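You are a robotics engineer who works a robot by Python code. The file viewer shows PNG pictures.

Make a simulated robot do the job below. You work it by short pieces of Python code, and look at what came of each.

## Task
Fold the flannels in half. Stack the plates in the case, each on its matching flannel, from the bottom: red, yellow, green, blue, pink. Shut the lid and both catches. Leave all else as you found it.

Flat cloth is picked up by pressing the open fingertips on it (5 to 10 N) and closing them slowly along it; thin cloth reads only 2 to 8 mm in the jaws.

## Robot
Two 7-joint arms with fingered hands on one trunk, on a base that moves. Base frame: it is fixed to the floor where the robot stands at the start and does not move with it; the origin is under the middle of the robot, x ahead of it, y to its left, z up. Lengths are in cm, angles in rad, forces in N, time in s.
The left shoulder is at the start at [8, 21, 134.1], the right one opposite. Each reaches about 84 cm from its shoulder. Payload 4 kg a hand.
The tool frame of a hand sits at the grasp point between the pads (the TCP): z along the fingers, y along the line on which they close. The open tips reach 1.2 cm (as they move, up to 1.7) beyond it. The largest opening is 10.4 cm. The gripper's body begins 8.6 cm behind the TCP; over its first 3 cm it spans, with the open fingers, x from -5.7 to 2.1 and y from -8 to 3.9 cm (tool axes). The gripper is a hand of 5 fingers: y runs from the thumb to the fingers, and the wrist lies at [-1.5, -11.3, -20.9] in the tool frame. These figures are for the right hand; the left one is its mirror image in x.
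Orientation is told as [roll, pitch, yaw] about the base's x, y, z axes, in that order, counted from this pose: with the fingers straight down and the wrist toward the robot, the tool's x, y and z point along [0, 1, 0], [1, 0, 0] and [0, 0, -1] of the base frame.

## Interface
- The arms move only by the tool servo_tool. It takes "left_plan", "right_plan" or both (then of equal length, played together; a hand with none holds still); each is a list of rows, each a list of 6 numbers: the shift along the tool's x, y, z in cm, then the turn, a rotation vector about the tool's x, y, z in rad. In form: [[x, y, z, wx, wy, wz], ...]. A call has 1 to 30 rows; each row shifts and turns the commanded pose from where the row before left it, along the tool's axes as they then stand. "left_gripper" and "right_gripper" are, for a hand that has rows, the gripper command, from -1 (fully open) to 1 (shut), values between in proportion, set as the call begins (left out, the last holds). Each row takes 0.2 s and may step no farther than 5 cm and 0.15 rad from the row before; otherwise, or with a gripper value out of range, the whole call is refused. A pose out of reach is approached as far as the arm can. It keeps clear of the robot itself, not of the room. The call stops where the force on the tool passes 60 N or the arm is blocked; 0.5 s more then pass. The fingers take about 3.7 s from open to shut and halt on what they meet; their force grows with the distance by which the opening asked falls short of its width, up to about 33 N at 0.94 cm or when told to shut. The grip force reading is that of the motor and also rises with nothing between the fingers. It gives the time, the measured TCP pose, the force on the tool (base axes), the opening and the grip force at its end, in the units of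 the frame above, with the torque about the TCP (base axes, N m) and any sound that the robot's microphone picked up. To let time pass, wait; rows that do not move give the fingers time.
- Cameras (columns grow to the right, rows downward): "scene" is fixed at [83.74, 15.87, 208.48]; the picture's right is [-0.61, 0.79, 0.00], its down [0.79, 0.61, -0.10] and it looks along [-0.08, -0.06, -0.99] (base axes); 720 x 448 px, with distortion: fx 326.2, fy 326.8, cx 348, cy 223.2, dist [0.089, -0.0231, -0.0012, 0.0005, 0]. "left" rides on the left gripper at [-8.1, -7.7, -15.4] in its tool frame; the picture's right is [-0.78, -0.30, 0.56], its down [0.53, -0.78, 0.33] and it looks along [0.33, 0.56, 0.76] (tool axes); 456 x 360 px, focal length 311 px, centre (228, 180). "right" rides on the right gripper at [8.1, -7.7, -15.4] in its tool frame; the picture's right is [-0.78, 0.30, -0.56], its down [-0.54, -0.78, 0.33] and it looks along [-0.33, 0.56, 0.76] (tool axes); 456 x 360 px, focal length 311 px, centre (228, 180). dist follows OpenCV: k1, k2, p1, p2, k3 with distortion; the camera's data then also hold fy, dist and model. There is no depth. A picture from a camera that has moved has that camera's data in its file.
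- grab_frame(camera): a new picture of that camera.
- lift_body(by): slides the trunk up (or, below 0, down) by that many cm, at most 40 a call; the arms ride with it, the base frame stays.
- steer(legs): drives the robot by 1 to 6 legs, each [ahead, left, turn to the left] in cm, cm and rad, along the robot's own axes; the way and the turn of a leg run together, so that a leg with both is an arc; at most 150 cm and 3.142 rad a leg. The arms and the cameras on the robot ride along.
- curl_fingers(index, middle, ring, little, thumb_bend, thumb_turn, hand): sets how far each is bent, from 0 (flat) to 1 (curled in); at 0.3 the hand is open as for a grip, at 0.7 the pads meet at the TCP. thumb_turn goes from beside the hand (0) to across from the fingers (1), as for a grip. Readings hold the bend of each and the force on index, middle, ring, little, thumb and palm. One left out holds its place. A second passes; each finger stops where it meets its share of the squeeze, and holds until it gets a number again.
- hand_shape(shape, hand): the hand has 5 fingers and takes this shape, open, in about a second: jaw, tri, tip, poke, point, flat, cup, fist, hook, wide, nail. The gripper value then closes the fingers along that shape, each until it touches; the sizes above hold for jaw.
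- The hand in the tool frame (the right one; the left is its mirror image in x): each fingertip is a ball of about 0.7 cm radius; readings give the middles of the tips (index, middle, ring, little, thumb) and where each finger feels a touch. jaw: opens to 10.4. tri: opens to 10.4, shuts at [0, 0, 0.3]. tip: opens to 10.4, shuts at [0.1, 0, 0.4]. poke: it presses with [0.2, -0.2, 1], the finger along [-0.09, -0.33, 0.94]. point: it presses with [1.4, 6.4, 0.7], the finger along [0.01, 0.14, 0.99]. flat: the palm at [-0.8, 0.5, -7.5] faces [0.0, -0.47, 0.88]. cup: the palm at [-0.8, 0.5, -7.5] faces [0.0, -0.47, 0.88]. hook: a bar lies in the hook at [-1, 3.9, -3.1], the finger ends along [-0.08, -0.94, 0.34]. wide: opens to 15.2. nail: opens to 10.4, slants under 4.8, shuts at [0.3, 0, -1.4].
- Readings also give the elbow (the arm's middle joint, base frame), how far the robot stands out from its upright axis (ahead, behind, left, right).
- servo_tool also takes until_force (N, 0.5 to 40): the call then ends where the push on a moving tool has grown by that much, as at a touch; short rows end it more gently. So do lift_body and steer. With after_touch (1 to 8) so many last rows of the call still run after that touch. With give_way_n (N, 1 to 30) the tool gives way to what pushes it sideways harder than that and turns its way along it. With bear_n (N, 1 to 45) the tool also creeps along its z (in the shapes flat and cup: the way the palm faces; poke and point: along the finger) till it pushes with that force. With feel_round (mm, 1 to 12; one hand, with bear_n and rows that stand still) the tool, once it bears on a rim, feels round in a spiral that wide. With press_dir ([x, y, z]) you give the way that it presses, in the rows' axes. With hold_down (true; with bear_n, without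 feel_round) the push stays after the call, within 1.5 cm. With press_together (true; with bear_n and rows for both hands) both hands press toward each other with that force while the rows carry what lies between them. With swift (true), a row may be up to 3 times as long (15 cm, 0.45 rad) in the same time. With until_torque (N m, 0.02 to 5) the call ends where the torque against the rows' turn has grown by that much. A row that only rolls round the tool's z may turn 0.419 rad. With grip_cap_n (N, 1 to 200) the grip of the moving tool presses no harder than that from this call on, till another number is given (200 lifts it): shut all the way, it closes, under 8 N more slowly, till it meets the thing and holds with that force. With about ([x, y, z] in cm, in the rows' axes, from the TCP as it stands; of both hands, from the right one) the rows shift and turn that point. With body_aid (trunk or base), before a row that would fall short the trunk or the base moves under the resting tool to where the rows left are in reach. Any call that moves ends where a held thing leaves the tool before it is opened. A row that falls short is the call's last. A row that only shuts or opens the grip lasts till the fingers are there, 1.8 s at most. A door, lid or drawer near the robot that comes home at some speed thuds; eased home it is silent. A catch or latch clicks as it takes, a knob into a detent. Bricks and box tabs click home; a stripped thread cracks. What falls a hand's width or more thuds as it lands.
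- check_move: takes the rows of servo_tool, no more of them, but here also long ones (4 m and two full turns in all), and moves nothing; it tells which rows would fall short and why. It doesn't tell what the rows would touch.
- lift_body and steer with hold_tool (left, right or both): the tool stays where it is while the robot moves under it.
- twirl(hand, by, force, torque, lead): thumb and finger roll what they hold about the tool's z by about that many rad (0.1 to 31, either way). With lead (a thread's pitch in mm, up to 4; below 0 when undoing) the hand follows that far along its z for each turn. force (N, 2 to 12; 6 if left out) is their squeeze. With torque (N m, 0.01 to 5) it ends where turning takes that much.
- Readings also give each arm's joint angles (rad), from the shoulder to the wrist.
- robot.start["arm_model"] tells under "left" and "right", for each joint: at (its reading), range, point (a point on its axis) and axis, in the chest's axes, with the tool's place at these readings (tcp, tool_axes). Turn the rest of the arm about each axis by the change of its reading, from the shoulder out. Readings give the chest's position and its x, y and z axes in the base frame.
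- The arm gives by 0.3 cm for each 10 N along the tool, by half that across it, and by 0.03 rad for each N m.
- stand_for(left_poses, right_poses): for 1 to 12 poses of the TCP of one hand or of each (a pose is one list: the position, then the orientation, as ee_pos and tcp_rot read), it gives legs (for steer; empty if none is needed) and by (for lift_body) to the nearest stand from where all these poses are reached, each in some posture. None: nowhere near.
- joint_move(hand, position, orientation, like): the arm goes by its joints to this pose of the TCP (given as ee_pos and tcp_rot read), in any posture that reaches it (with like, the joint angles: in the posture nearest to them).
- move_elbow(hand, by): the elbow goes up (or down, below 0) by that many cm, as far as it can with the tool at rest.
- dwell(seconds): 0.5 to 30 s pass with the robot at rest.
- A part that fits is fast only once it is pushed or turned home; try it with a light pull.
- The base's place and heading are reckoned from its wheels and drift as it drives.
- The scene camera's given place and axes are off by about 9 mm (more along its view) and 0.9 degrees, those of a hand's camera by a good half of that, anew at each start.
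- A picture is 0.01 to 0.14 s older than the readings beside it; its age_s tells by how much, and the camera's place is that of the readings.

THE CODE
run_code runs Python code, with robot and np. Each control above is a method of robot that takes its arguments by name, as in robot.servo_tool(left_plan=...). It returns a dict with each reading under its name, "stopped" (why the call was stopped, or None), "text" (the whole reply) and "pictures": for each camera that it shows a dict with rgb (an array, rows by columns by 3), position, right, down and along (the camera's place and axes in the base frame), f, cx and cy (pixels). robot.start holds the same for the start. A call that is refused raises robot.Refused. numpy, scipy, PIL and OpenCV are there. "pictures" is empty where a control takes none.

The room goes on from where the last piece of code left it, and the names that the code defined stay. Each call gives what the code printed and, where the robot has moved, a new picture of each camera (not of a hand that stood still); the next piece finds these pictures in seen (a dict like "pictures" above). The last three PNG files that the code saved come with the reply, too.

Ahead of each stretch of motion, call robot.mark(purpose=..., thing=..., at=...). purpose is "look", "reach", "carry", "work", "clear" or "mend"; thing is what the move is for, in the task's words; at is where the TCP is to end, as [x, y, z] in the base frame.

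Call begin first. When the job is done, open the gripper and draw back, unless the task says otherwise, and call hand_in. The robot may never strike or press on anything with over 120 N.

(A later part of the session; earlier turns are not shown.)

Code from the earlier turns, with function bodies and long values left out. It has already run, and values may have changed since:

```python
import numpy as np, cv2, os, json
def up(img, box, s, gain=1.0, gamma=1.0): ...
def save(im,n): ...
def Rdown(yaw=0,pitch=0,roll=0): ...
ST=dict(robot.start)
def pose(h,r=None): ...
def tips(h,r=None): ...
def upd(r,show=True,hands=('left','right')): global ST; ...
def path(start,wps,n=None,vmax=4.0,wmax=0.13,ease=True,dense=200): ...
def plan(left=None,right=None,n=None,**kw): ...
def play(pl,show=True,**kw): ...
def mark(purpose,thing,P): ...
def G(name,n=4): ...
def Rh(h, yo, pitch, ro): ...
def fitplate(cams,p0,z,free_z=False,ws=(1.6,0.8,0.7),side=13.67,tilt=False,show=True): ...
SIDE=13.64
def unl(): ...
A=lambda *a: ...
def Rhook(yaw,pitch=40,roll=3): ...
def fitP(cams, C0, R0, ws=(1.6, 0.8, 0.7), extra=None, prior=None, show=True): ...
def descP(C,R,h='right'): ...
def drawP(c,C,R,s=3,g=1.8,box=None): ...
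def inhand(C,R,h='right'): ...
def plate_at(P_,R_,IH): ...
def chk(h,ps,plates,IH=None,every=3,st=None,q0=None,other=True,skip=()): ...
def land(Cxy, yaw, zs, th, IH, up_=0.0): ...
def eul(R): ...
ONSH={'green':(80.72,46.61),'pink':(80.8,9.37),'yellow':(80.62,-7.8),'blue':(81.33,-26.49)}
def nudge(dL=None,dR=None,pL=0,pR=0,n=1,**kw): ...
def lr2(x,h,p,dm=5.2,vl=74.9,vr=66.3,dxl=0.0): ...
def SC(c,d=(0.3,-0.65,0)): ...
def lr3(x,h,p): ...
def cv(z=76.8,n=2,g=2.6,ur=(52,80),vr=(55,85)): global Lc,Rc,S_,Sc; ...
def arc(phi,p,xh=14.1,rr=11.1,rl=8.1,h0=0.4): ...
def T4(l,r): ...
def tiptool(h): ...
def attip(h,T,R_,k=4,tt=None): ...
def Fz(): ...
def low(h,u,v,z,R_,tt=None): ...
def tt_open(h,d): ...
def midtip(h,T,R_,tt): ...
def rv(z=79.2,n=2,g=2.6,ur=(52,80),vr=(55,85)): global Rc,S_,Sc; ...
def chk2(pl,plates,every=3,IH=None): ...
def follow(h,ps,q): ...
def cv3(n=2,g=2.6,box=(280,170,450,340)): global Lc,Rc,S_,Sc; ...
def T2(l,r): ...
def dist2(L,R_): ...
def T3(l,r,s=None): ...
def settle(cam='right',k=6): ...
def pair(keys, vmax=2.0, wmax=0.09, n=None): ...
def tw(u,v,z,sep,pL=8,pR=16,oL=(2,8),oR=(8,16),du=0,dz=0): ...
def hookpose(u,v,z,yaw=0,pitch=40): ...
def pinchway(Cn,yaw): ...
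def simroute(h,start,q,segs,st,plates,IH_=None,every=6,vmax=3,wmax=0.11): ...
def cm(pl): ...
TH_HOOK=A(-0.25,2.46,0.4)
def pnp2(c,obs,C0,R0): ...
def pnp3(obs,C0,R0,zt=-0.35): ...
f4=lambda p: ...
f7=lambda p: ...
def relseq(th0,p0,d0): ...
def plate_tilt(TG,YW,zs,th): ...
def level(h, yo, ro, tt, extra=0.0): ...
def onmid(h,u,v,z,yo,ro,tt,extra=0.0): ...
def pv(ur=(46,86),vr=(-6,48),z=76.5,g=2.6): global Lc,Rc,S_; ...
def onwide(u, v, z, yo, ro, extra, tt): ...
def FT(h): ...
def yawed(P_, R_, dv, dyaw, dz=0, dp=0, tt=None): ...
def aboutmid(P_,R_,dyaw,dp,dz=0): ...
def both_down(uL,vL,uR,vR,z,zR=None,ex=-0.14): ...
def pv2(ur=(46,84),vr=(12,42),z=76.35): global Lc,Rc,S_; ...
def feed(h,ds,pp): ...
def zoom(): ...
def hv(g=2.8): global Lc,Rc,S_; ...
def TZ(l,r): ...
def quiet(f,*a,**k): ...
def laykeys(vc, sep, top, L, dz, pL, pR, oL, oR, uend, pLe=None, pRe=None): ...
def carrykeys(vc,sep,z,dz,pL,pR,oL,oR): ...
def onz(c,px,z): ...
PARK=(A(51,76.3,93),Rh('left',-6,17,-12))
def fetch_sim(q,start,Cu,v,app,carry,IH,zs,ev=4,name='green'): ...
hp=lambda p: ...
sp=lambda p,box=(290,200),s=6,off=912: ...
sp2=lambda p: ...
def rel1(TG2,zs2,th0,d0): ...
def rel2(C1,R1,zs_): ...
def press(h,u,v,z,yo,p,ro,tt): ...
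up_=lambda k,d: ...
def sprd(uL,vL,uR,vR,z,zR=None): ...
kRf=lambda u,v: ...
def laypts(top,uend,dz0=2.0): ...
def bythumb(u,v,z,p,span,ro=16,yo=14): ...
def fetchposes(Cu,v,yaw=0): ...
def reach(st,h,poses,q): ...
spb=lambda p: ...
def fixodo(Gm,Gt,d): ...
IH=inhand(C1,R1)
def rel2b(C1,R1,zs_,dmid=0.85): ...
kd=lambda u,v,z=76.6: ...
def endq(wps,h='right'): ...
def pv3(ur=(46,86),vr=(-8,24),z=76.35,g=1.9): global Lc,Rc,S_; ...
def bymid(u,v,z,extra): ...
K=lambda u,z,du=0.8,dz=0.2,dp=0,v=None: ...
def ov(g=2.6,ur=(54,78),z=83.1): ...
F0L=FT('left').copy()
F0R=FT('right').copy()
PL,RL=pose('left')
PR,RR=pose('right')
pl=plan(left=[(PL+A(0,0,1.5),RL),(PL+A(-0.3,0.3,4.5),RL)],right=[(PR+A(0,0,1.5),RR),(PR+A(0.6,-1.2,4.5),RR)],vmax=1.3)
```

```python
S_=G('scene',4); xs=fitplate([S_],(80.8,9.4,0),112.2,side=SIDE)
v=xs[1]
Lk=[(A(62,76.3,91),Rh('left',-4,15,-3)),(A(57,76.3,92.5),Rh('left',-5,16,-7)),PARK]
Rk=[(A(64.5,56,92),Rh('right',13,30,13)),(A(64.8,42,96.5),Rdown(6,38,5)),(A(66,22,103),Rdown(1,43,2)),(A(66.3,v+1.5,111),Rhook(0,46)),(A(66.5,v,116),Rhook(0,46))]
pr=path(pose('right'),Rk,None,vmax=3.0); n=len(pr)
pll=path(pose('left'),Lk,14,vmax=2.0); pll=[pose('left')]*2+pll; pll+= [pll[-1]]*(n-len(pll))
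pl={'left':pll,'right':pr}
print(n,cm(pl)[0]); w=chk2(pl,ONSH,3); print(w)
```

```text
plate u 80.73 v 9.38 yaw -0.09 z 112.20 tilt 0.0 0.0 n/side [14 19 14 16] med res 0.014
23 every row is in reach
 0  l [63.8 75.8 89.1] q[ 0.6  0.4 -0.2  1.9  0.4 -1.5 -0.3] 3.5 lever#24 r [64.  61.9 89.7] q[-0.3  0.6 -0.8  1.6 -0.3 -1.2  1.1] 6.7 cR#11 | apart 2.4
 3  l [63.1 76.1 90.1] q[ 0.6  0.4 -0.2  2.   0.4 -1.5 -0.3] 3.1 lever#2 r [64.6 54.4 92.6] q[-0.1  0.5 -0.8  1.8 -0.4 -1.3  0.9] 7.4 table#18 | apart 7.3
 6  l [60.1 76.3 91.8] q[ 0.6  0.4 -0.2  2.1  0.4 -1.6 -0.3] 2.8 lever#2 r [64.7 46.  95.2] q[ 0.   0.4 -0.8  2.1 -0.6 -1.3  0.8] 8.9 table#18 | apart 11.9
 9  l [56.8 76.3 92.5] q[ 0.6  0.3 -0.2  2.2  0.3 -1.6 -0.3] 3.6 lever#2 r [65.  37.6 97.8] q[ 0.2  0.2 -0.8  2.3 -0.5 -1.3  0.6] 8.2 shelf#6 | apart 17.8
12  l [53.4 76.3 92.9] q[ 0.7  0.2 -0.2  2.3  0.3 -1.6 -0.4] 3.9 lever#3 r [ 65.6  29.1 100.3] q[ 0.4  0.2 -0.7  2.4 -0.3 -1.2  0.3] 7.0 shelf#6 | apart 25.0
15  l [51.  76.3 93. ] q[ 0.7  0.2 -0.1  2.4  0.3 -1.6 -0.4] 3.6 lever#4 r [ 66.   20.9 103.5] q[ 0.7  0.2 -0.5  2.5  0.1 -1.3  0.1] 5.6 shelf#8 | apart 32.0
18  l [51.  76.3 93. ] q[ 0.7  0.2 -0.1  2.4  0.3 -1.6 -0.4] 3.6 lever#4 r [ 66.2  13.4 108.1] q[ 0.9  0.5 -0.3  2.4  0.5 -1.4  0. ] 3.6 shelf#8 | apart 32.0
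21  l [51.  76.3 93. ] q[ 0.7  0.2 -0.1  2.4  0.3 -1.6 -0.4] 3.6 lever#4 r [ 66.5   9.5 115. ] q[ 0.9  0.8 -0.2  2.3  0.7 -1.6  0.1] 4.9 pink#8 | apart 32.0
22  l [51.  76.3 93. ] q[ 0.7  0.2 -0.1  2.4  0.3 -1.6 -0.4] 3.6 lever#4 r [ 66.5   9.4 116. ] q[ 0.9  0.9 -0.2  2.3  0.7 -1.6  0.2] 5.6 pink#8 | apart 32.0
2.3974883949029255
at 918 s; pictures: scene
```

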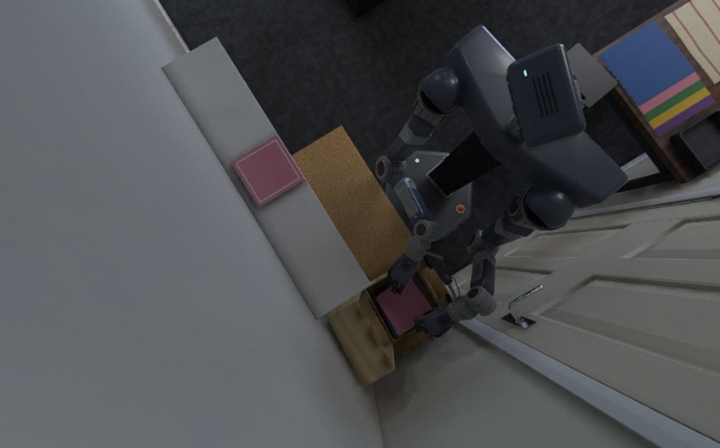

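```python
Rk=[(A(64.5,56,92),Rh('right',13,30,13)),(A(65.3,42,95),Rdown(6,36,5)),(A(66.8,22,99.5),Rdown(1,40,2)),(A(66.6,v+2,108),Rhook(0,45)),(A(66.5,v,116),Rhook(0,46))]
pr=path(pose('right'),Rk,None,vmax=3.0); n=len(pr)
pll=path(pose('left'),Lk,14,vmax=2.0); pll=[pose('left')]*2+pll; pll+= [pll[-1]]*(n-len(pll))
pl={'left':pll,'right':pr}
ok=cm(pl)[0]; w=quiet(chk2,pl,ONSH,3); print(n,ok,w)
if ok.startswith('every') and w>2:
    mark('reach','pink plate',hookpose(89.9,v,112.15)[0])
    r=play(pl)
    if not r['stopped']:
        upd(robot.curl_fingers(index=.57,middle=.57,ring=1,little=1,thumb_bend=.3,thumb_turn=.1,hand='right'),True,('right',))
        print(np.round(tiptool('right'),2),TH_HOOK)
        pl=plan(right=[(A(67.5,v,118.8),Rhook(0,46)),(A(70,v,119.8),Rhook(0,46))],vmax=1.6)
        print(cm(pl)[0],quiet(chk2,pl,ONSH,3)); r=play(pl)
        Rc=G('right',3); xh=fitplate([Rc],(80.7,v,0),112.2,side=SIDE)
```

```text
24 every row is in reach 2.386350392364365
t 924.4 stopped None stand [ 16.65  38.53   8.04 112.84]
  | left joints allow a turn about the tool's z of: [3.665, -1.396]
  | right joints allow a turn about the tool's z of: [0.698, -2.618]
  | stops so far: 2, the hardest at 64 N
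  left tcp [50.99 76.39 93.06] F [ 0.72 -2.61  0.1 ] gap 1.96 ff [0.0, 0.0, 0.0, 0.0, 0.0, 0.0] el [23.72 62.91 82.9 ] q [ 0.71  0.16 -0.12  2.44  0.36 -1.67 -0.45]
  right tcp [ 66.55   9.32 115.91] F [ 0.03 -1.26 -0.5 ] gap 2.17 ff [0.0, 0.0, 0.1, 0.0, 0.1, 0.0] el [43.24  3.17 92.5 ] q [ 0.93  0.89 -0.14  2.27  0.71 -1.63  0.15]
t 925.7 stopped None stand [ 16.65  38.53   8.04 112.84]
  | stops so far: 2, the hardest at 64 N
  right tcp [ 66.55   9.31 115.91] F [ 0.03 -1.26 -0.6 ] gap 8.61 ff [0.1, 0.0, 0.0, 0.0, 0.0, 0.0] el [43.24  3.17 92.5 ] q [ 0.93  0.89 -0.14  2.27  0.71 -1.63  0.15]
[[ 0.55  2.52  0.43]
 [-1.16  2.53  0.4 ]
 [-2.49 -1.   -6.12]
 [-3.66 -0.85 -6.76]
 [ 6.13 -5.78 -1.34]] [-0.25  2.46  0.4 ]
every row is in reach 5.884937823230583
t 927.2 stopped None stand [ 16.65  38.53   8.04 112.84]
  | right joints allow a turn about the tool's z of: [0.698, -2.269]
  | stops so far: 2, the hardest at 64 N
  right tcp [ 70.05   9.41 119.81] F [ 0.63 -1.16 -0.7 ] gap 12.05 ff [0.0, 0.1, 0.1, 0.0, 0.0, 0.1] el [46.67  1.99 96.7 ] q [ 0.86  1.07 -0.18  2.12  0.64 -1.63  0.2 ]
plate u 80.45 v 9.52 yaw -0.24 z 112.20 tilt 0.0 0.0 n/side [ 6 22 18 22] med res 0.027
at 927 s; pictures: scene, right, left
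```

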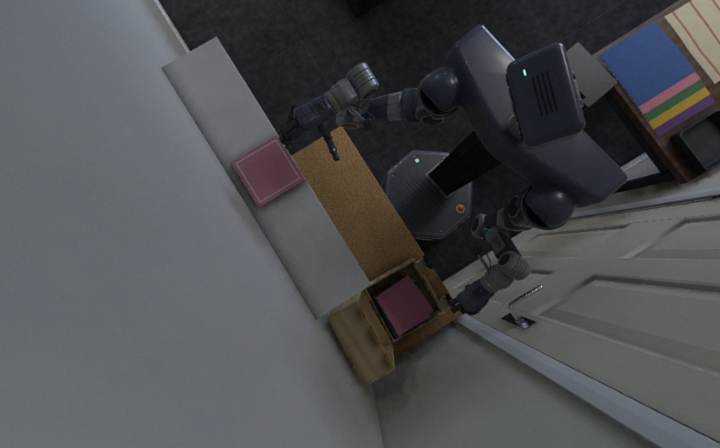

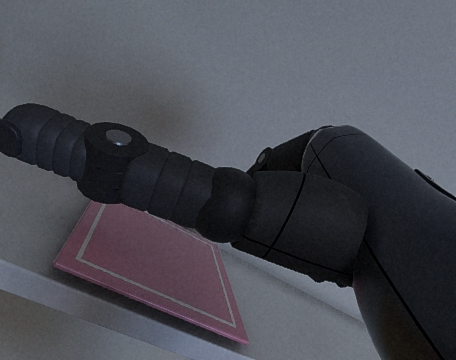

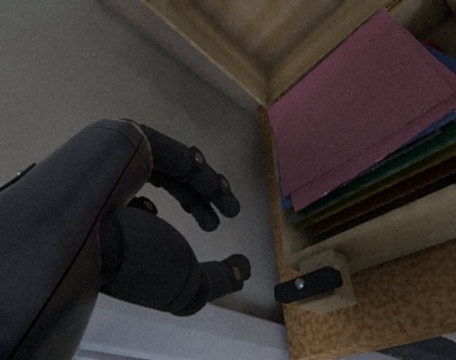

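```python
print(np.round(tiptool('right'),2))
Cu,v=xh[0],xh[1]; OFF=xh[:2]-xs[:2]
pl=plan(right=[hookpose(Cu+1,v,120,0,43),hookpose(Cu+7.5,v,117,0,41)],vmax=1.8)
ok=cm(pl)[0]; w=chk2(pl,ONSH,3); print(ok,w)
if ok.startswith('every') and w>1:
    r=play(pl); Rc=G('right',3); xh2=fitplate([Rc],(Cu,v,0),112.2,side=SIDE)
    print(tips('right'))
    pl=plan(right=[hookpose(Cu+9.15,v,114.3),hookpose(Cu+9.15,v,112.15)],vmax=0.9); print(cm(pl)[0]); chk2(pl,ONSH,2)
```

```text
[[ 0.55  2.52  0.43]
 [-1.16  2.53  0.4 ]
 [-2.49 -1.   -6.12]
 [-3.66 -0.85 -6.76]
 [10.51 -3.4  -6.59]]
 0  r [ 70.6   9.4 119.8] q[ 0.8  1.1 -0.2  2.1  0.6 -1.6  0.2] 8.0 pink#8 | apart 32.0
 3  r [ 75.1   9.7 119.4] q[ 0.8  1.1 -0.3  1.9  0.5 -1.5  0.2] 7.6 pink#8 | apart 32.0
 6  r [ 79.8   9.8 118.5] q[ 0.7  1.1 -0.3  1.8  0.5 -1.4  0.1] 6.6 pink#8 | apart 32.0
 9  r [ 84.3   9.8 116.6] q[ 0.7  1.1 -0.3  1.6  0.5 -1.3  0.1] 4.1 wall#7 | apart 32.0
11  r [ 85.8   9.8 115.7] q[ 0.7  1.1 -0.3  1.6  0.5 -1.2  0.1] 2.6 wall#7 | apart 32.0
every row is in reach 2.582359424476465
t 930.0 stopped None stand [ 16.65  38.53   8.04 112.82]
  | right joints allow a turn about the tool's z of: [2.967, -2.094]
  | stops so far: 2, the hardest at 64 N
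  right tcp [ 85.79   9.82 115.7 ] F [-0.01 -0.85  0.3 ] gap 12.05 ff [0.0, 0.0, 0.0, 0.0, 0.1, 0.1] el [49.53  5.2  97.3 ] q [ 0.68  1.09 -0.32  1.61  0.46 -1.24  0.12]
plate u 80.28 v 9.50 yaw -0.05 z 112.20 tilt 0.0 0.0 n/side [22  0 15  6] med res 0.009
[[ 87.98  10.29 117.06]
 [ 87.96   8.58 116.99]
 [ 81.01   7.11 119.5 ]
 [ 80.7    5.91 120.01]
 [ 78.92  20.17 119.03]]
every row is in reach
 0  r [ 86.    9.8 115.5] q[ 0.7  1.1 -0.3  1.6  0.5 -1.2  0.1] 2.4 wall#7 | apart 32.0
 2  r [ 87.    9.8 114.4] q[ 0.7  1.1 -0.3  1.5  0.5 -1.2  0.1] 1.4 wall#7 | apart 32.0
 4  r [ 87.5   9.8 112.7] q[ 0.7  1.1 -0.3  1.5  0.4 -1.1  0.1] 0.8 pink#8 | apart 32.0
 5  r [ 87.5   9.8 111.8] q[ 0.7  1.  -0.3  1.5  0.4 -1.1  0.1] 0.1 pink#8 | apart 32.0
 6  r [ 87.5   9.8 111.2] q[ 0.7  1.  -0.3  1.5  0.4 -1.1  0.1] -0.3 pink#8 | apart 32.0
 7  r [ 87.5   9.8 110.9] q[ 0.7  1.  -0.3  1.5  0.4 -1.1  0.1] -0.3 pink#8 | apart 32.0
at 930 s; pictures: scene, right
```

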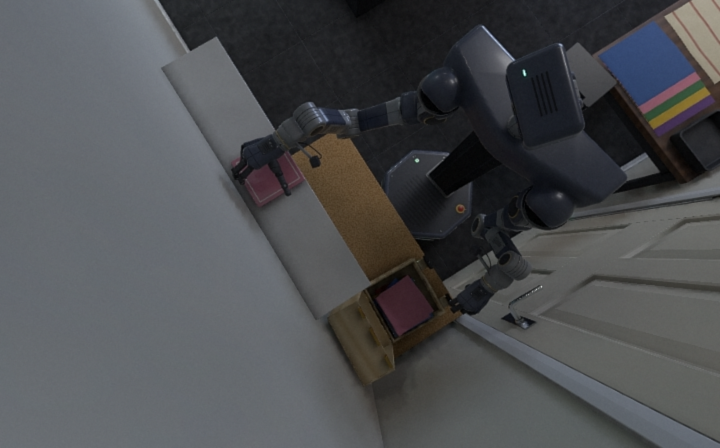

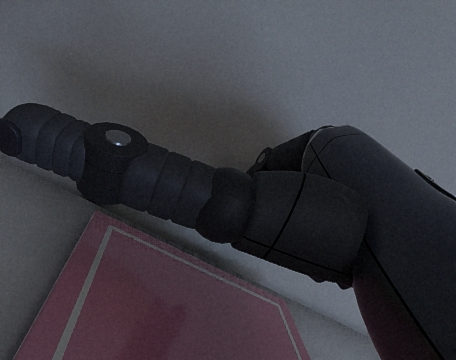

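```python
Cu=80.35; v=9.5; OFF=A(Cu,v,0)[:2]-xs[:2]
F0R=FT('right').copy()
r=play(plan(right=[hookpose(Cu+9.15,v,114.3),hookpose(Cu+9.15,v,112.15)],vmax=0.9))
print(tips('right')[:2],FT('right')-F0R)
if not r['stopped'] and abs(FT('right')-F0R)[:3].max()<5:
    mark('work','pink plate',hookpose(84.4,v,112.15)[0])
    r=play(plan(right=[hookpose(84.4,v,112.15)],vmax=0.8))
    print(tips('right')[:2],FT('right')-F0R)
S_=G('scene',4); save(up(S_['rgb'],(200,100,360,240),6,1.8,0.8),'a.png')
```

```text
t 932.5 stopped None stand [ 16.65  38.53   8.04 112.93]
  | right joints allow a turn about the tool's z of: [3.142, -2.793]
  | stops so far: 2, the hardest at 64 N
  right tcp [ 87.33   9.8  111.03] F [ 0.18 -1.1  -0.6 ] gap 12.05 ff [0.0, 0.1, 0.1, 0.1, 0.0, 0.0] el [48.02  5.81 95.1 ] q [ 0.69  1.   -0.36  1.58  0.45 -1.14  0.09]
[[ 89.54  10.29 112.34]
 [ 89.53   8.58 112.29]] [ 0.2  -0.25 -0.9  -0.03 -0.29 -0.08]
t 934.8 stopped None stand [ 16.65  38.53   8.04 112.93]
  | right joints allow a turn about the tool's z of: [3.491, -2.967]
  | stops so far: 2, the hardest at 64 N
  right tcp [ 82.3    9.83 110.91] F [ 3.23 -1.61  0.7 ] gap 12.07 ff [1.1, 1.6, 0.0, 0.1, 0.0, 0.0] el [45.97  5.58 93.1 ] q [ 0.74  0.92 -0.35  1.78  0.46 -1.25  0.09]
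[[ 84.51  10.32 112.22]
 [ 84.5    8.61 112.17]] [ 3.24 -0.75  0.4   0.29  0.05  0.04]
at 935 s; pictures: scene, right, a.png
```

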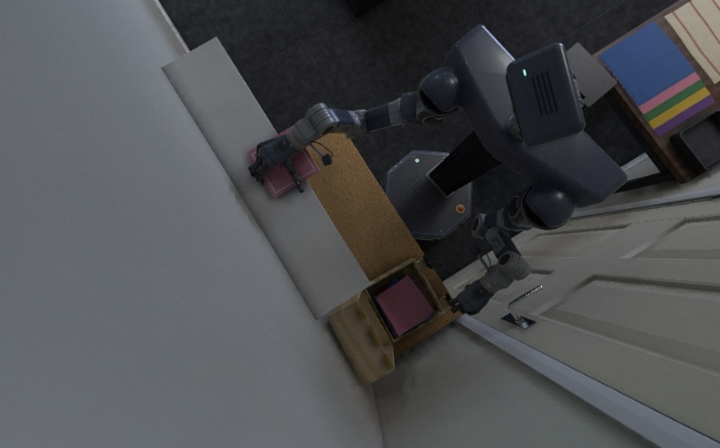

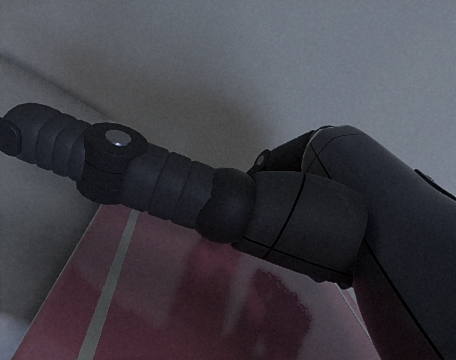

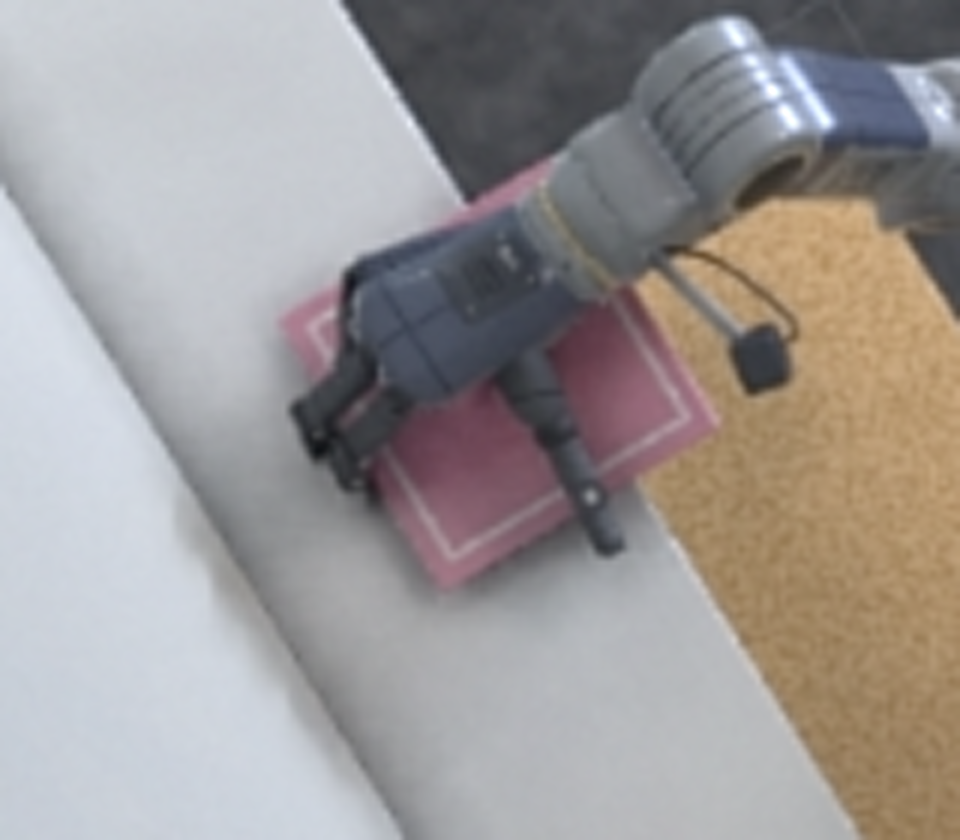

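```python
xs2=fitplate([S_],(76.1,9.4,0),112.2,side=SIDE)
Cn=xs2[:2]+OFF; yaw=np.degrees(xs2[2]); print(Cn,yaw)
ONSH['pink']=tuple(Cn)
P_,R_=pose('right'); pw=pinchway(Cn,yaw)
ks1=[(P_+A(0.5,0,1),R_),(P_+A(-0.5,0,5.8),R_)]
ps=path(pose('right'),ks1+pw,None,vmax=2.0)
q=chk('right',ps,ONSH,None,3); print(len(ps))
```

```text
plate u 75.51 v 9.48 yaw -0.77 z 112.20 tilt 0.0 0.0 n/side [5 6 8 2] med res 0.012
[75.13  9.6 ] -0.7747344161205623
 0 [ 82.7   9.8 111.5] q [ 0.7  0.9 -0.3  1.7  0.5 -1.2  0.1] dq0.05  hand 0.6 pink#8 
 3 [ 81.8   9.8 116.7] q [ 0.7  1.1 -0.3  1.7  0.5 -1.4  0.1] dq0.05  hand 4.8 pink#8 
 6 [ 76.5   9.6 119. ] q [ 0.8  1.  -0.3  1.9  0.5 -1.4  0.1] dq0.08  hand 7.3 pink#7 
 9 [ 70.6   9.6 119. ] q [ 0.9  0.8 -0.2  2.2  0.5 -1.3  0.1] dq0.08  hand 7.6 pink#7 
12 [ 65.4   9.7 117.3] q [ 1.   0.4 -0.2  2.4  0.7 -0.9 -0.2] dq0.22  hand 6.3 pink#7 
14 [ 64.7   9.7 113.6] q [ 1.   0.  -0.3  2.3  1.2 -0.6 -0.8] dq0.41  hand 3.0 pink#7 
15 [ 65.4   9.7 112. ] q [ 1.  -0.1 -0.3  2.2  1.6 -0.5 -1.3] dq0.50  hand 1.4 pink#7 
18 [ 69.5   9.7 112. ] q [ 0.9  0.1 -0.4  2.1  1.8 -0.4 -1.5] dq0.03  hand 1.0 pink#6 
19
at 935 s; pictures: none, as the robot has not moved
```

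```python
mark('reach','pink plate',pw[4][0])
r=play(plan(right=ks1,vmax=1.8),show=False); print(r['stopped'])
pl=plan(right=pw[:2],vmax=2.0); ok=cm(pl)[0]; print(ok)
if ok.startswith('every'):
    r=play(pl,right_gripper=0.3,grip_cap_n=200)
    S_=G('scene',4); Rc=G('right',3)
    xs2=fitplate([S_],(76.1,9.4,0),112.2,side=SIDE); xh3=fitplate([Rc],(75.7,9.5,0),112.2,side=SIDE)
    print(xs2[:2]+OFF, np.round(tiptool('right'),2))
```

```text
None
every row is in reach
t 939.8 stopped None stand [ 16.65  38.53   8.04 112.89]
  | right joints allow a turn about the tool's z of: [2.967, -2.967]
  | stops so far: 2, the hardest at 64 N
  right tcp [ 67.52   9.59 118.85] F [ 1.71 -3.    0.2 ] gap 3.69 ff [0.0, 0.0, 0.0, 0.0, 0.0, 0.0] el [40.17  5.97 88.8 ] q [ 0.93  0.71 -0.21  2.34  0.61 -1.24  0.05]
plate u 75.46 v 9.47 yaw -0.73 z 112.20 tilt 0.0 0.0 n/side [16 13 15 15] med res 0.017
plate u 74.98 v 9.62 yaw -1.06 z 112.20 tilt 0.0 0.0 n/side [ 0 18 22 12] med res 0.024
[75.08  9.59] [[ 0.76  2.52  0.42]
 [-0.78  2.48  0.29]
 [-2.47 -0.72 -5.46]
 [-3.68 -0.81 -6.07]
 [-0.03 -2.72  0.26]]
at 940 s; pictures: scene, right
```

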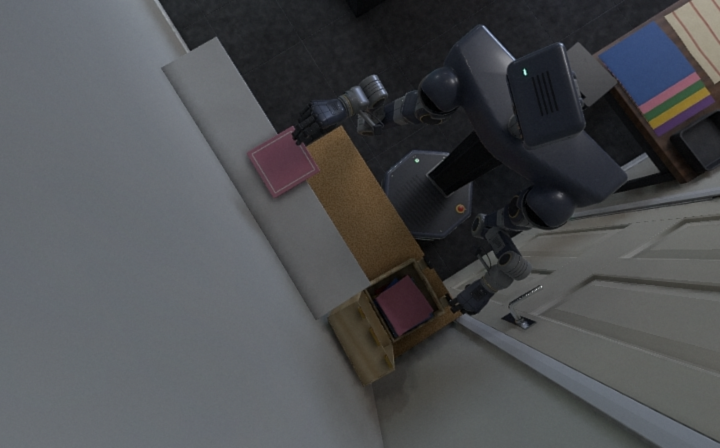

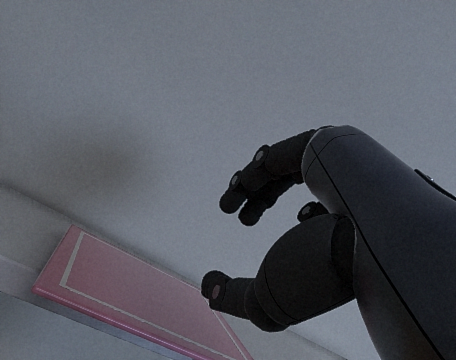

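```python
Cn=A(75.05,9.6,0)[:2]; yaw=-0.9; ONSH['pink']=tuple(Cn); pw=pinchway(Cn,yaw)
pl=plan(right=pw[2:4],vmax=1.0,wmax=0.05)
ok=cm(pl); print(ok[0]); q=chk('right',pl['right']+path(pw[3],[pw[4]],None,vmax=1.0),ONSH,None,2)
print(robot.start['arm_model']['right'] if False else [j['range'] for j in robot.start['arm_model']['right']['joints']] if 'joints' in robot.start['arm_model']['right'] else robot.start['arm_model']['right'].keys())
```

```text
every row is in reach
 0 [ 67.2   9.6 118.7] q [ 0.9  0.7 -0.2  2.3  0.6 -1.2  0. ] dq0.05  hand 3.0 pink#11 
 2 [ 65.8   9.7 117.7] q [ 0.9  0.5 -0.2  2.4  0.6 -1.1 -0.1] dq0.10  hand 2.4 pink#11 
 4 [ 64.8   9.7 116.3] q [ 1.   0.3 -0.2  2.4  0.8 -0.8 -0.3] dq0.11  hand 2.0 pink#11 
 6 [ 64.5   9.8 114.8] q [ 1.   0.1 -0.3  2.4  1.  -0.6 -0.6] dq0.18  hand 1.7 pink#11 
 8 [ 64.8   9.8 112.9] q [ 1.  -0.  -0.3  2.3  1.4 -0.5 -1.1] dq0.24  hand 1.2 pink#11 
10 [ 65.3   9.8 112. ] q [ 1.  -0.1 -0.3  2.2  1.6 -0.5 -1.3] dq0.08  hand 1.3 pink#11 
12 [ 66.1   9.7 112. ] q [ 1.  -0.  -0.3  2.2  1.6 -0.4 -1.4] dq0.02  hand 0.9 pink#11 
13 [ 66.9   9.7 112. ] q [ 1.  -0.  -0.3  2.2  1.7 -0.4 -1.4] dq0.03  hand 0.8 pink#11 
14 [ 67.7   9.7 112. ] q [ 1.   0.  -0.3  2.2  1.7 -0.4 -1.4] dq0.03  hand 0.8 pink#11 
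15 [ 68.5   9.7 112. ] q [ 1.   0.  -0.3  2.1  1.7 -0.4 -1.4] dq0.04  hand 0.8 pink#11 
16 [ 69.1   9.7 112. ] q [ 0.9  0.  -0.3  2.1  1.7 -0.4 -1.5] dq0.03  hand 0.8 pink#11 
17 [ 69.4   9.7 112. ] q [ 0.9  0.1 -0.4  2.1  1.8 -0.3 -1.5] dq0.02  hand 0.8 pink#11 
dict_keys(['at', 'range', 'point', 'axis', 'slides', 'tcp', 'tool_axes'])
at 940 s; pictures: scene
```

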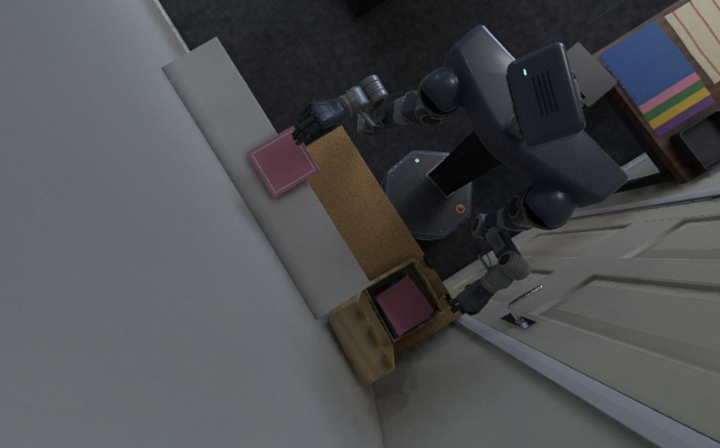

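```python
print(np.round(robot.start['arm_model']['right']['range'],2).tolist())
r=play(pl)
print(tips('right'),pw[3][0],np.round(eul(pose('right')[1]),1))
Rc=G('right',3); save(up(Rc['rgb'],(0,0,456,360),2,2.4,0.8),'a.png')
```

```text
[[-1.87, 1.87], [-1.15, 2.16], [-2.57, 2.57], [0.03, 2.57], [-2.86, 2.86], [-2.01, 2.01], [-3.0, 3.0]]
t 942.3 stopped None stand [ 16.65  38.53   8.04 112.89]
  | right joints allow a turn about the tool's z of: [0.175, -4.538]
  | stops so far: 2, the hardest at 64 N
  right tcp [ 65.25   9.75 111.95] F [ 0.18 -3.76 -1.7 ] gap 3.69 ff [0.1, 0.0, 0.0, 0.1, 0.0, 0.0] el [24.47 21.99 83.2 ] q [ 0.99 -0.09 -0.25  2.27  1.63 -0.5  -1.31]
[[ 65.87  10.5  114.43]
 [ 65.71   8.96 114.4 ]
 [ 59.72   7.35 111.63]
 [ 59.09   6.15 111.59]
 [ 65.31   9.72 109.22]] [ 65.25   9.75 111.95] [ -1 -86   1]
at 942 s; pictures: scene, right, a.png
```

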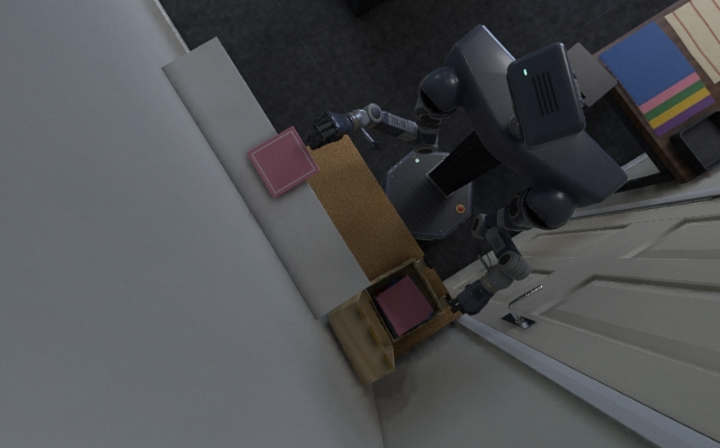

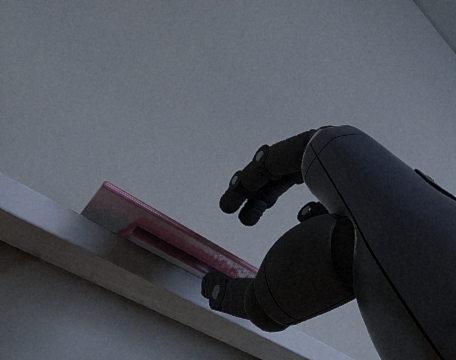

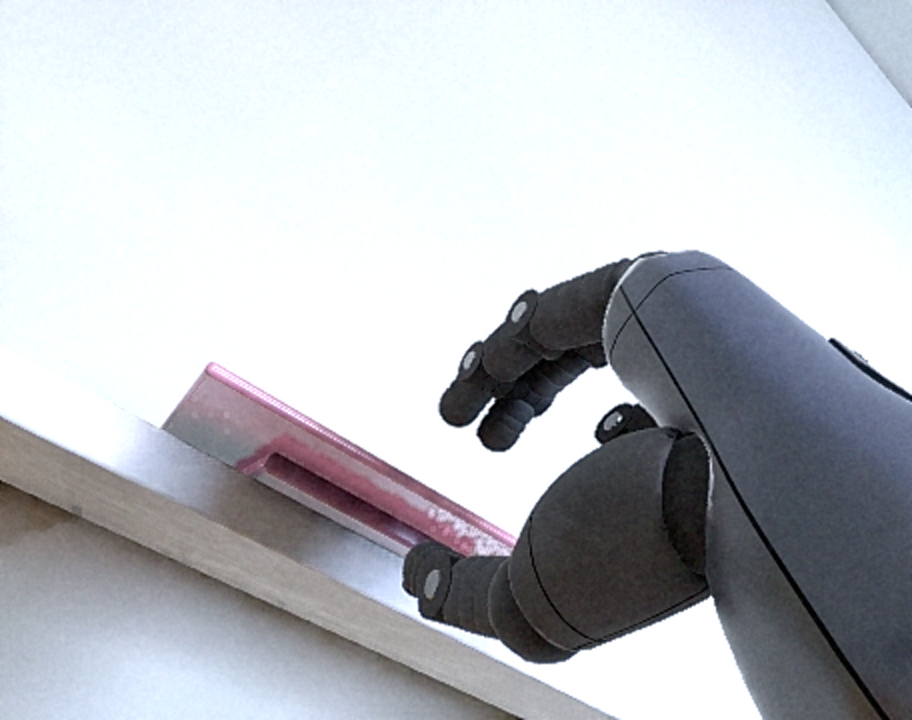

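```python
F0R=FT('right').copy()
r=play(plan(right=[pw[4]],vmax=1.0),right_gripper=0.55,show=False); print(r['stopped'],tips('right')[[0,1,4]],FT('right')-F0R)
if not r['stopped']:
    r=nudge(dR=(0,0,0),n=6,right_gripper=1.0)
    print(tips('right')[[0,1,4]],FT('right')-F0R,ST['right_grip_force'] if 'right_grip_force' in ST else '')
Rc=G('right',3); S_=G('scene',3); save(np.hstack([up(Rc['rgb'],(0,0,456,360),2,2.0,0.8),up(S_['rgb'],(230,100,350,220),6,1.8,0.8)]),'a.png')
fitplate([S_],(75.5,9.4,0),112.2,side=SIDE)
```

```text
None [[ 69.92  10.55 113.8 ]
 [ 69.83   8.91 113.83]
 [ 69.65   9.78 109.96]] [-0.07  0.5   1.1  -0.08 -0.03 -0.26]
t 946.7 stopped None stand [ 16.65  38.53   8.04 112.89]
  | right joints allow a turn about the tool's z of: [0.175, -4.712]
  | stops so far: 2, the hardest at 64 N
  right tcp [ 69.4    9.77 112.04] F [ 1.73 -3.95  1.4 ] gap 0.0 ff [16.3, 16.1, 0.0, 0.0, 29.8, 0.1] el [26.73 19.1  82.9 ] q [ 0.92  0.04 -0.31  2.13  1.78 -0.36 -1.51]
[[ 69.86  10.75 112.63]
 [ 69.83   8.94 112.59]
 [ 69.48   9.78 111.36]] [ 1.55 -0.19  3.1  -0.09 -0.07 -0.19] 
plate u 75.45 v 9.47 yaw -0.80 z 112.20 tilt 0.0 0.0 n/side [18  4 16 13] med res 0.017
at 947 s; pictures: scene, right, a.png
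```

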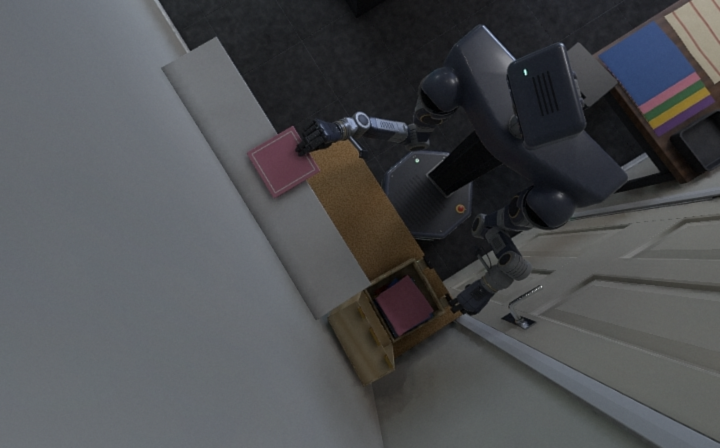

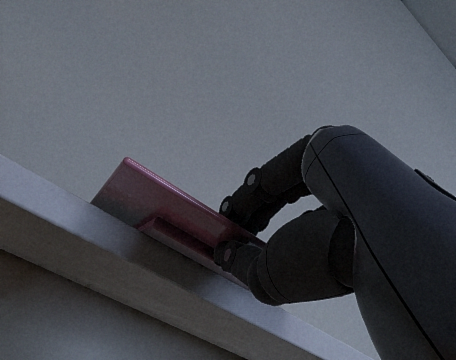

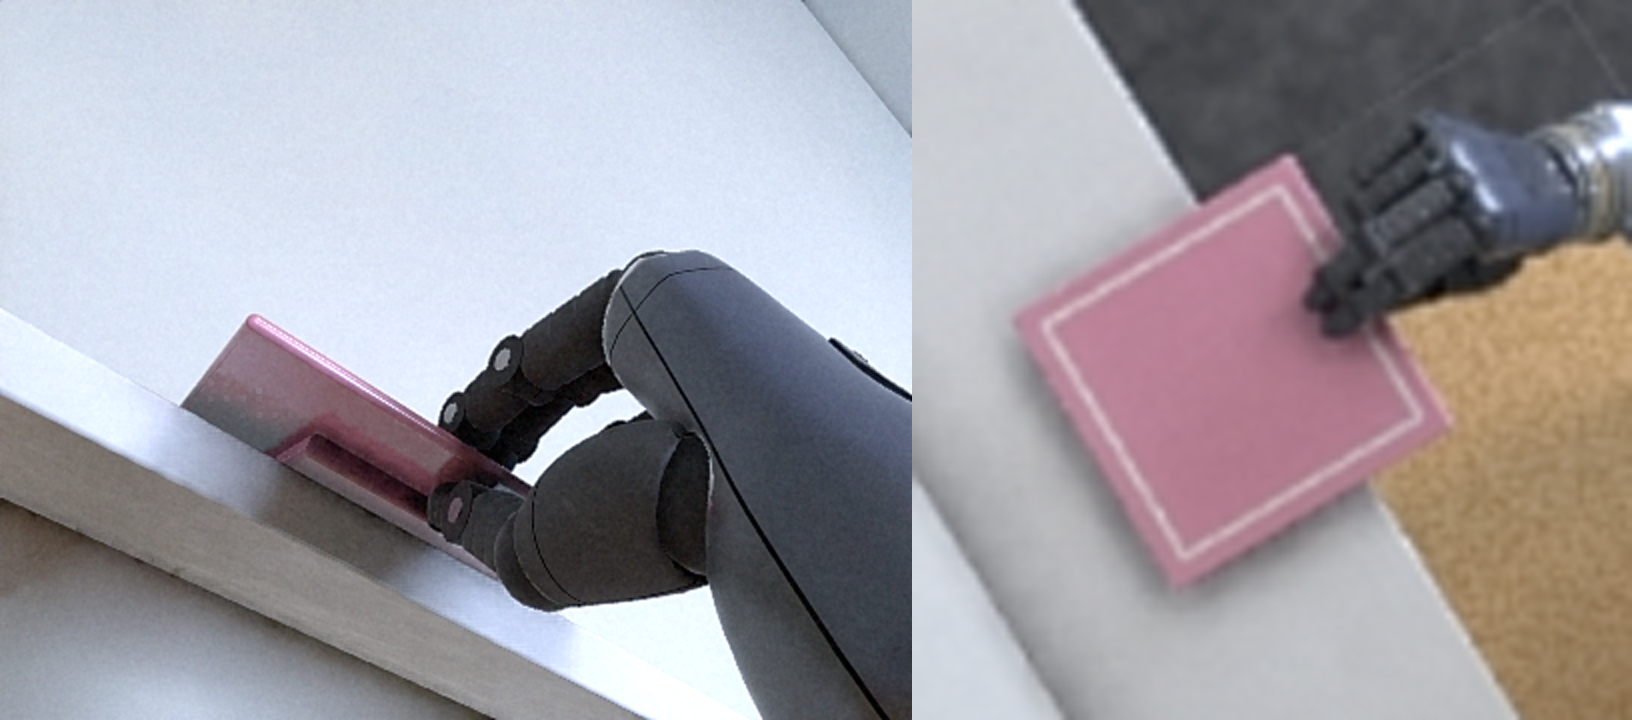

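```python
v=pose('right')[0][1]
pl=plan(right=[(A(69.4,v,116.6),Rdown(yaw,87)),(A(68,v,122),Rdown(yaw,76))],vmax=1.0,wmax=0.05)
ok=cm(pl)[0]; print(ok); q=chk('right',pl['right'],{},None,3)
if ok.startswith('every'):
    mark('carry','pink plate',(66,62.5,92))
    r=play(pl); ONSH.pop('pink',None)
    Rc=G('right',3); S_=G('scene',3); save(np.hstack([up(Rc['rgb'],(0,0,456,360),2,2.0,0.8),up(S_['rgb'],(230,100,350,220),6,1.8,0.8)]),'a.png')
    C_,R_=plate_at(*pose('right'),IH); save(drawP(Rc,C_,R_,2,2.0),'b.png'); descP(C_,R_)
```

```text
every row is in reach
 0 [ 69.4   9.8 112.4] q [ 0.9  0.1 -0.3  2.1  1.7 -0.3 -1.5] dq0.03  hand 2.0 shelf#11 
 3 [ 69.4   9.8 114.9] q [ 0.9  0.1 -0.3  2.2  1.4 -0.3 -1.1] dq0.15  hand 3.3 shelf#11 
 6 [ 69.3   9.8 117.6] q [ 0.9  0.3 -0.3  2.2  0.9 -0.4 -0.6] dq0.21  hand 5.6 shelf#11 
 9 [ 68.7   9.8 120.2] q [ 0.8  0.4 -0.2  2.3  0.6 -0.7 -0.2] dq0.10  hand 8.3 shelf#11 
12 [ 68.    9.8 122. ] q [ 0.8  0.6 -0.1  2.3  0.6 -0.9 -0.1] dq0.03  hand 9.1 table#18 
t 949.6 stopped None stand [ 16.65  38.53   8.04 112.85]
  | right joints allow a turn about the tool's z of: [3.142, -3.142]
  | stops so far: 2, the hardest at 64 N
  right tcp [ 68.08   9.69 121.93] F [ 0.98 -3.05 -5.5 ] gap 0.0 ff [17.6, 16.6, 0.0, 0.1, 36.8, 0.0] el [38.95  9.25 86.7 ] q [ 0.84  0.58 -0.16  2.33  0.59 -0.92 -0.07]
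plate C [ 73.28   9.73 118.77] yaw/pitch/roll [ 0.03 34.14  3.45]  TCP in plate [-6.08 -0.06 -0.29]
  bottom corners [[79.9, 17.8, 114.3], [79.4, 1.8, 113.5], [66.6, 17.7, 123.2], [66.1, 1.8, 122.4]]
  in hand: droop 19.8 swing 0.6 roll 2.9
at 950 s; pictures: scene, right, a.png, b.png
```

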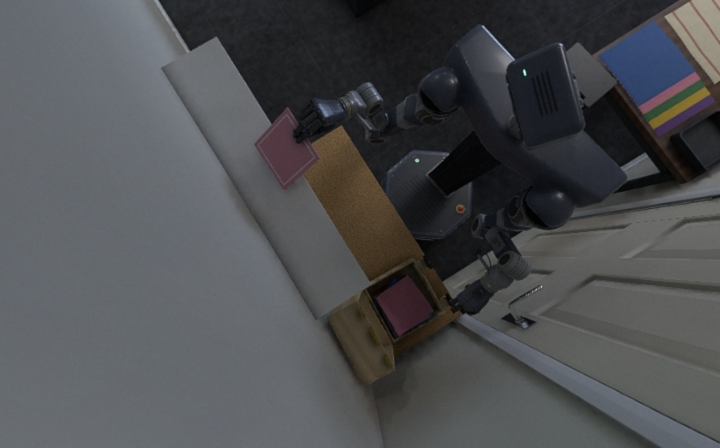

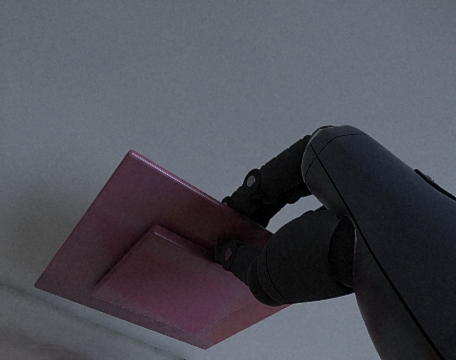

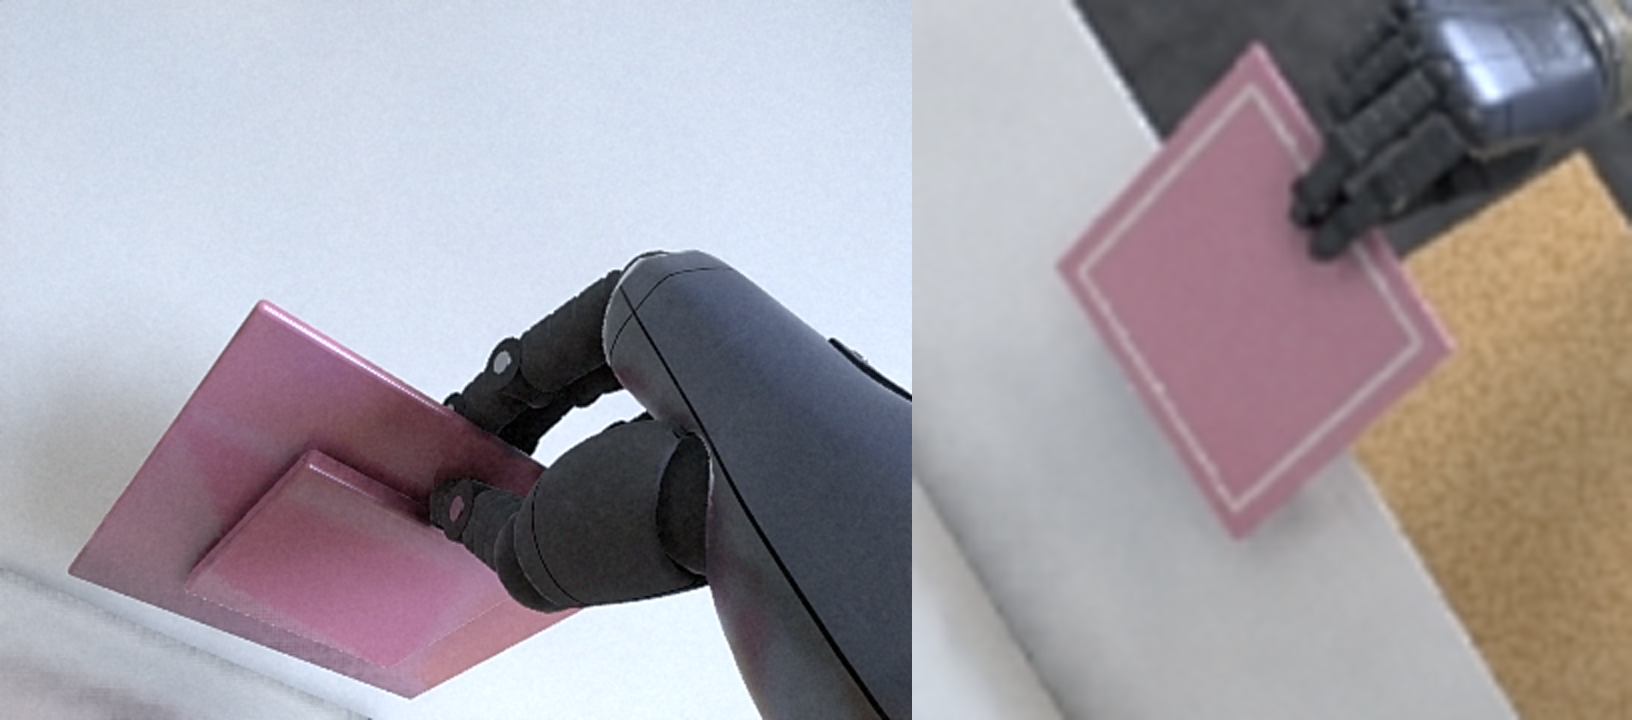

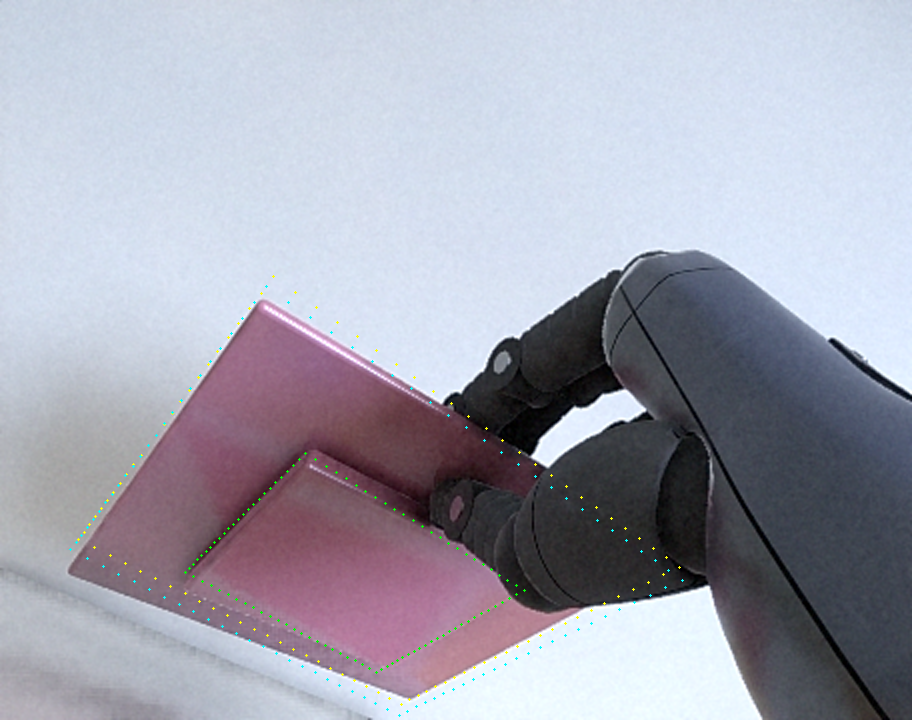

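```python
C2,R2=pnp3([(Rc,(-8,8,0),hp((261,298)),1),(Rc,(8,8,-0.3),hp((67,573)),1),(Rc,(8,-8,-0.3),hp((412,699)),1)],C_,R_); descP(C2,R2)
fitP([S_],C2+A(0.38,-0.12,0),R2,prior=pose('right')[0]+A(0.38,-0.12,0))
IH=inhand(C2,R2); save(drawP(Rc,C2,R2,2,2.0),'b.png')
top=82.83; zs=top+0.5; TG=A(65.8,68.3,0)[:2]; YW=87.7
ks=[(A(62,v,124.5),Rdown(yaw,63)),(A(59.5,v+5,126.7),Rdown(10,57)),(A(58.5,27,126.3),Rdown(32,55)),(A(58,46,122),Rdown(58,55)),(A(60.3,57.5,113.8),Rdown(84,54)),(A(63.7,62.5,105.6),Rdown(87,57)),land(TG,YW,zs,47,IH,6.5)]
pl=plan(right=ks,vmax=3.0,wmax=0.13); print(len(pl['right']),cm(pl)[0]); q=chk('right',pl['right'],{},IH,2)
```

```text
res [-0.  -0.3  0.6  0.5 -0.7 -0.2  0.3]
plate C [ 73.27   9.54 118.71] yaw/pitch/roll [-1.51 34.96 -3.15]  TCP in plate [-6.1   0.03 -0.33]
  bottom corners [[79.5, 17.3, 113.4], [79.6, 1.4, 114.1], [66.4, 17.7, 122.5], [66.5, 1.7, 123.2]]
  in hand: droop 20.6 swing -0.7 roll -2.9
n/side [ 2  6 13 11] med res 0.009
plate C [ 73.31   9.45 118.96] yaw/pitch/roll [-0.65 34.03 -2.6 ]  TCP in plate [-6.    0.2  -0.46]
  bottom corners [[79.5, 17.3, 113.8], [79.8, 1.4, 114.4], [66.3, 17.5, 122.7], [66.5, 1.5, 123.3]]
  in hand: droop 19.7 swing 0.1 roll -2.6
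28 every row is in reach
 0 [ 67.1   9.7 122.3] q [ 0.8  0.6 -0.2  2.3  0.6 -1.  -0. ] dq0.06  hand 9.3 table#18 plate 2.4 shelf
 2 [ 62.4   9.8 124.3] q [ 0.9  1.  -0.1  2.4  0.7 -1.5  0.2] dq0.30  hand 13.6 table#18 plate 2.6 shelf
 4 [ 59.7  13.8 126.6] q [ 1.   1.2  0.   2.3  1.  -1.7  0.3] dq0.11  hand 18.7 shelf#11 plate 5.5 shelf
 6 [ 58.9  19.6 126.6] q [ 0.9  1.3 -0.   2.3  1.1 -1.7  0.4] dq0.05  hand 19.2 shelf#8 plate 5.3 shelf
 8 [ 58.6  25.4 126.4] q [ 0.8  1.3 -0.1  2.3  1.1 -1.7  0.4] dq0.06  hand 17.9 shelf#18 plate 4.8 shelf
10 [ 58.3  31.3 125.9] q [ 0.6  1.3 -0.2  2.3  1.1 -1.6  0.5] dq0.06  hand 16.4 shelf#18 plate 4.3 shelf
12 [ 58.1  37.  124.8] q [ 0.5  1.2 -0.3  2.3  1.  -1.5  0.5] dq0.06  hand 16.1 shelf#18 plate 3.6 shelf
14 [ 58.   42.6 123.2] q [ 0.4  1.1 -0.4  2.2  0.9 -1.4  0.4] dq0.07  hand 17.0 shelf#18 plate 2.9 shelf
16 [ 58.1  48.1 121.1] q [ 0.3  1.1 -0.5  2.1  0.9 -1.2  0.3] dq0.09  hand 15.6 table#18 plate 3.1 shelf
18 [ 58.9  53.  118. ] q [ 0.2  1.  -0.6  2.   1.1 -1.   0. ] dq0.14  hand 13.4 shelf#8 plate 4.4 shelf
20 [ 60.2  57.2 114.1] q [ 0.2  0.9 -0.6  1.8  1.4 -0.9 -0.4] dq0.20  hand 9.8 shelf#2 plate 5.5 shelf
22 [ 62.   60.2 109.5] q [ 0.1  0.8 -0.6  1.6  1.5 -0.8 -0.6] dq0.14  hand 5.5 shelf#2 plate 5.1 shelf
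24 [ 64.   63.1 104.8] q [ 0.   0.8 -0.6  1.4  1.6 -0.8 -0.9] dq0.15  hand 3.4 shelf#2 plate 4.2 other
26 [ 65.4  66.2 101. ] q [-0.1  0.7 -0.5  1.2  1.8 -0.7 -1.3] dq0.14  hand 4.6 shelf#5 plate 2.8 lidlo
27 [ 65.7  66.8 100.3] q [-0.1  0.7 -0.5  1.2  1.9 -0.7 -1.3] dq0.07  hand 5.2 shelf#5 plate 2.5 lidlo
at 950 s; pictures: scene, b.png
```

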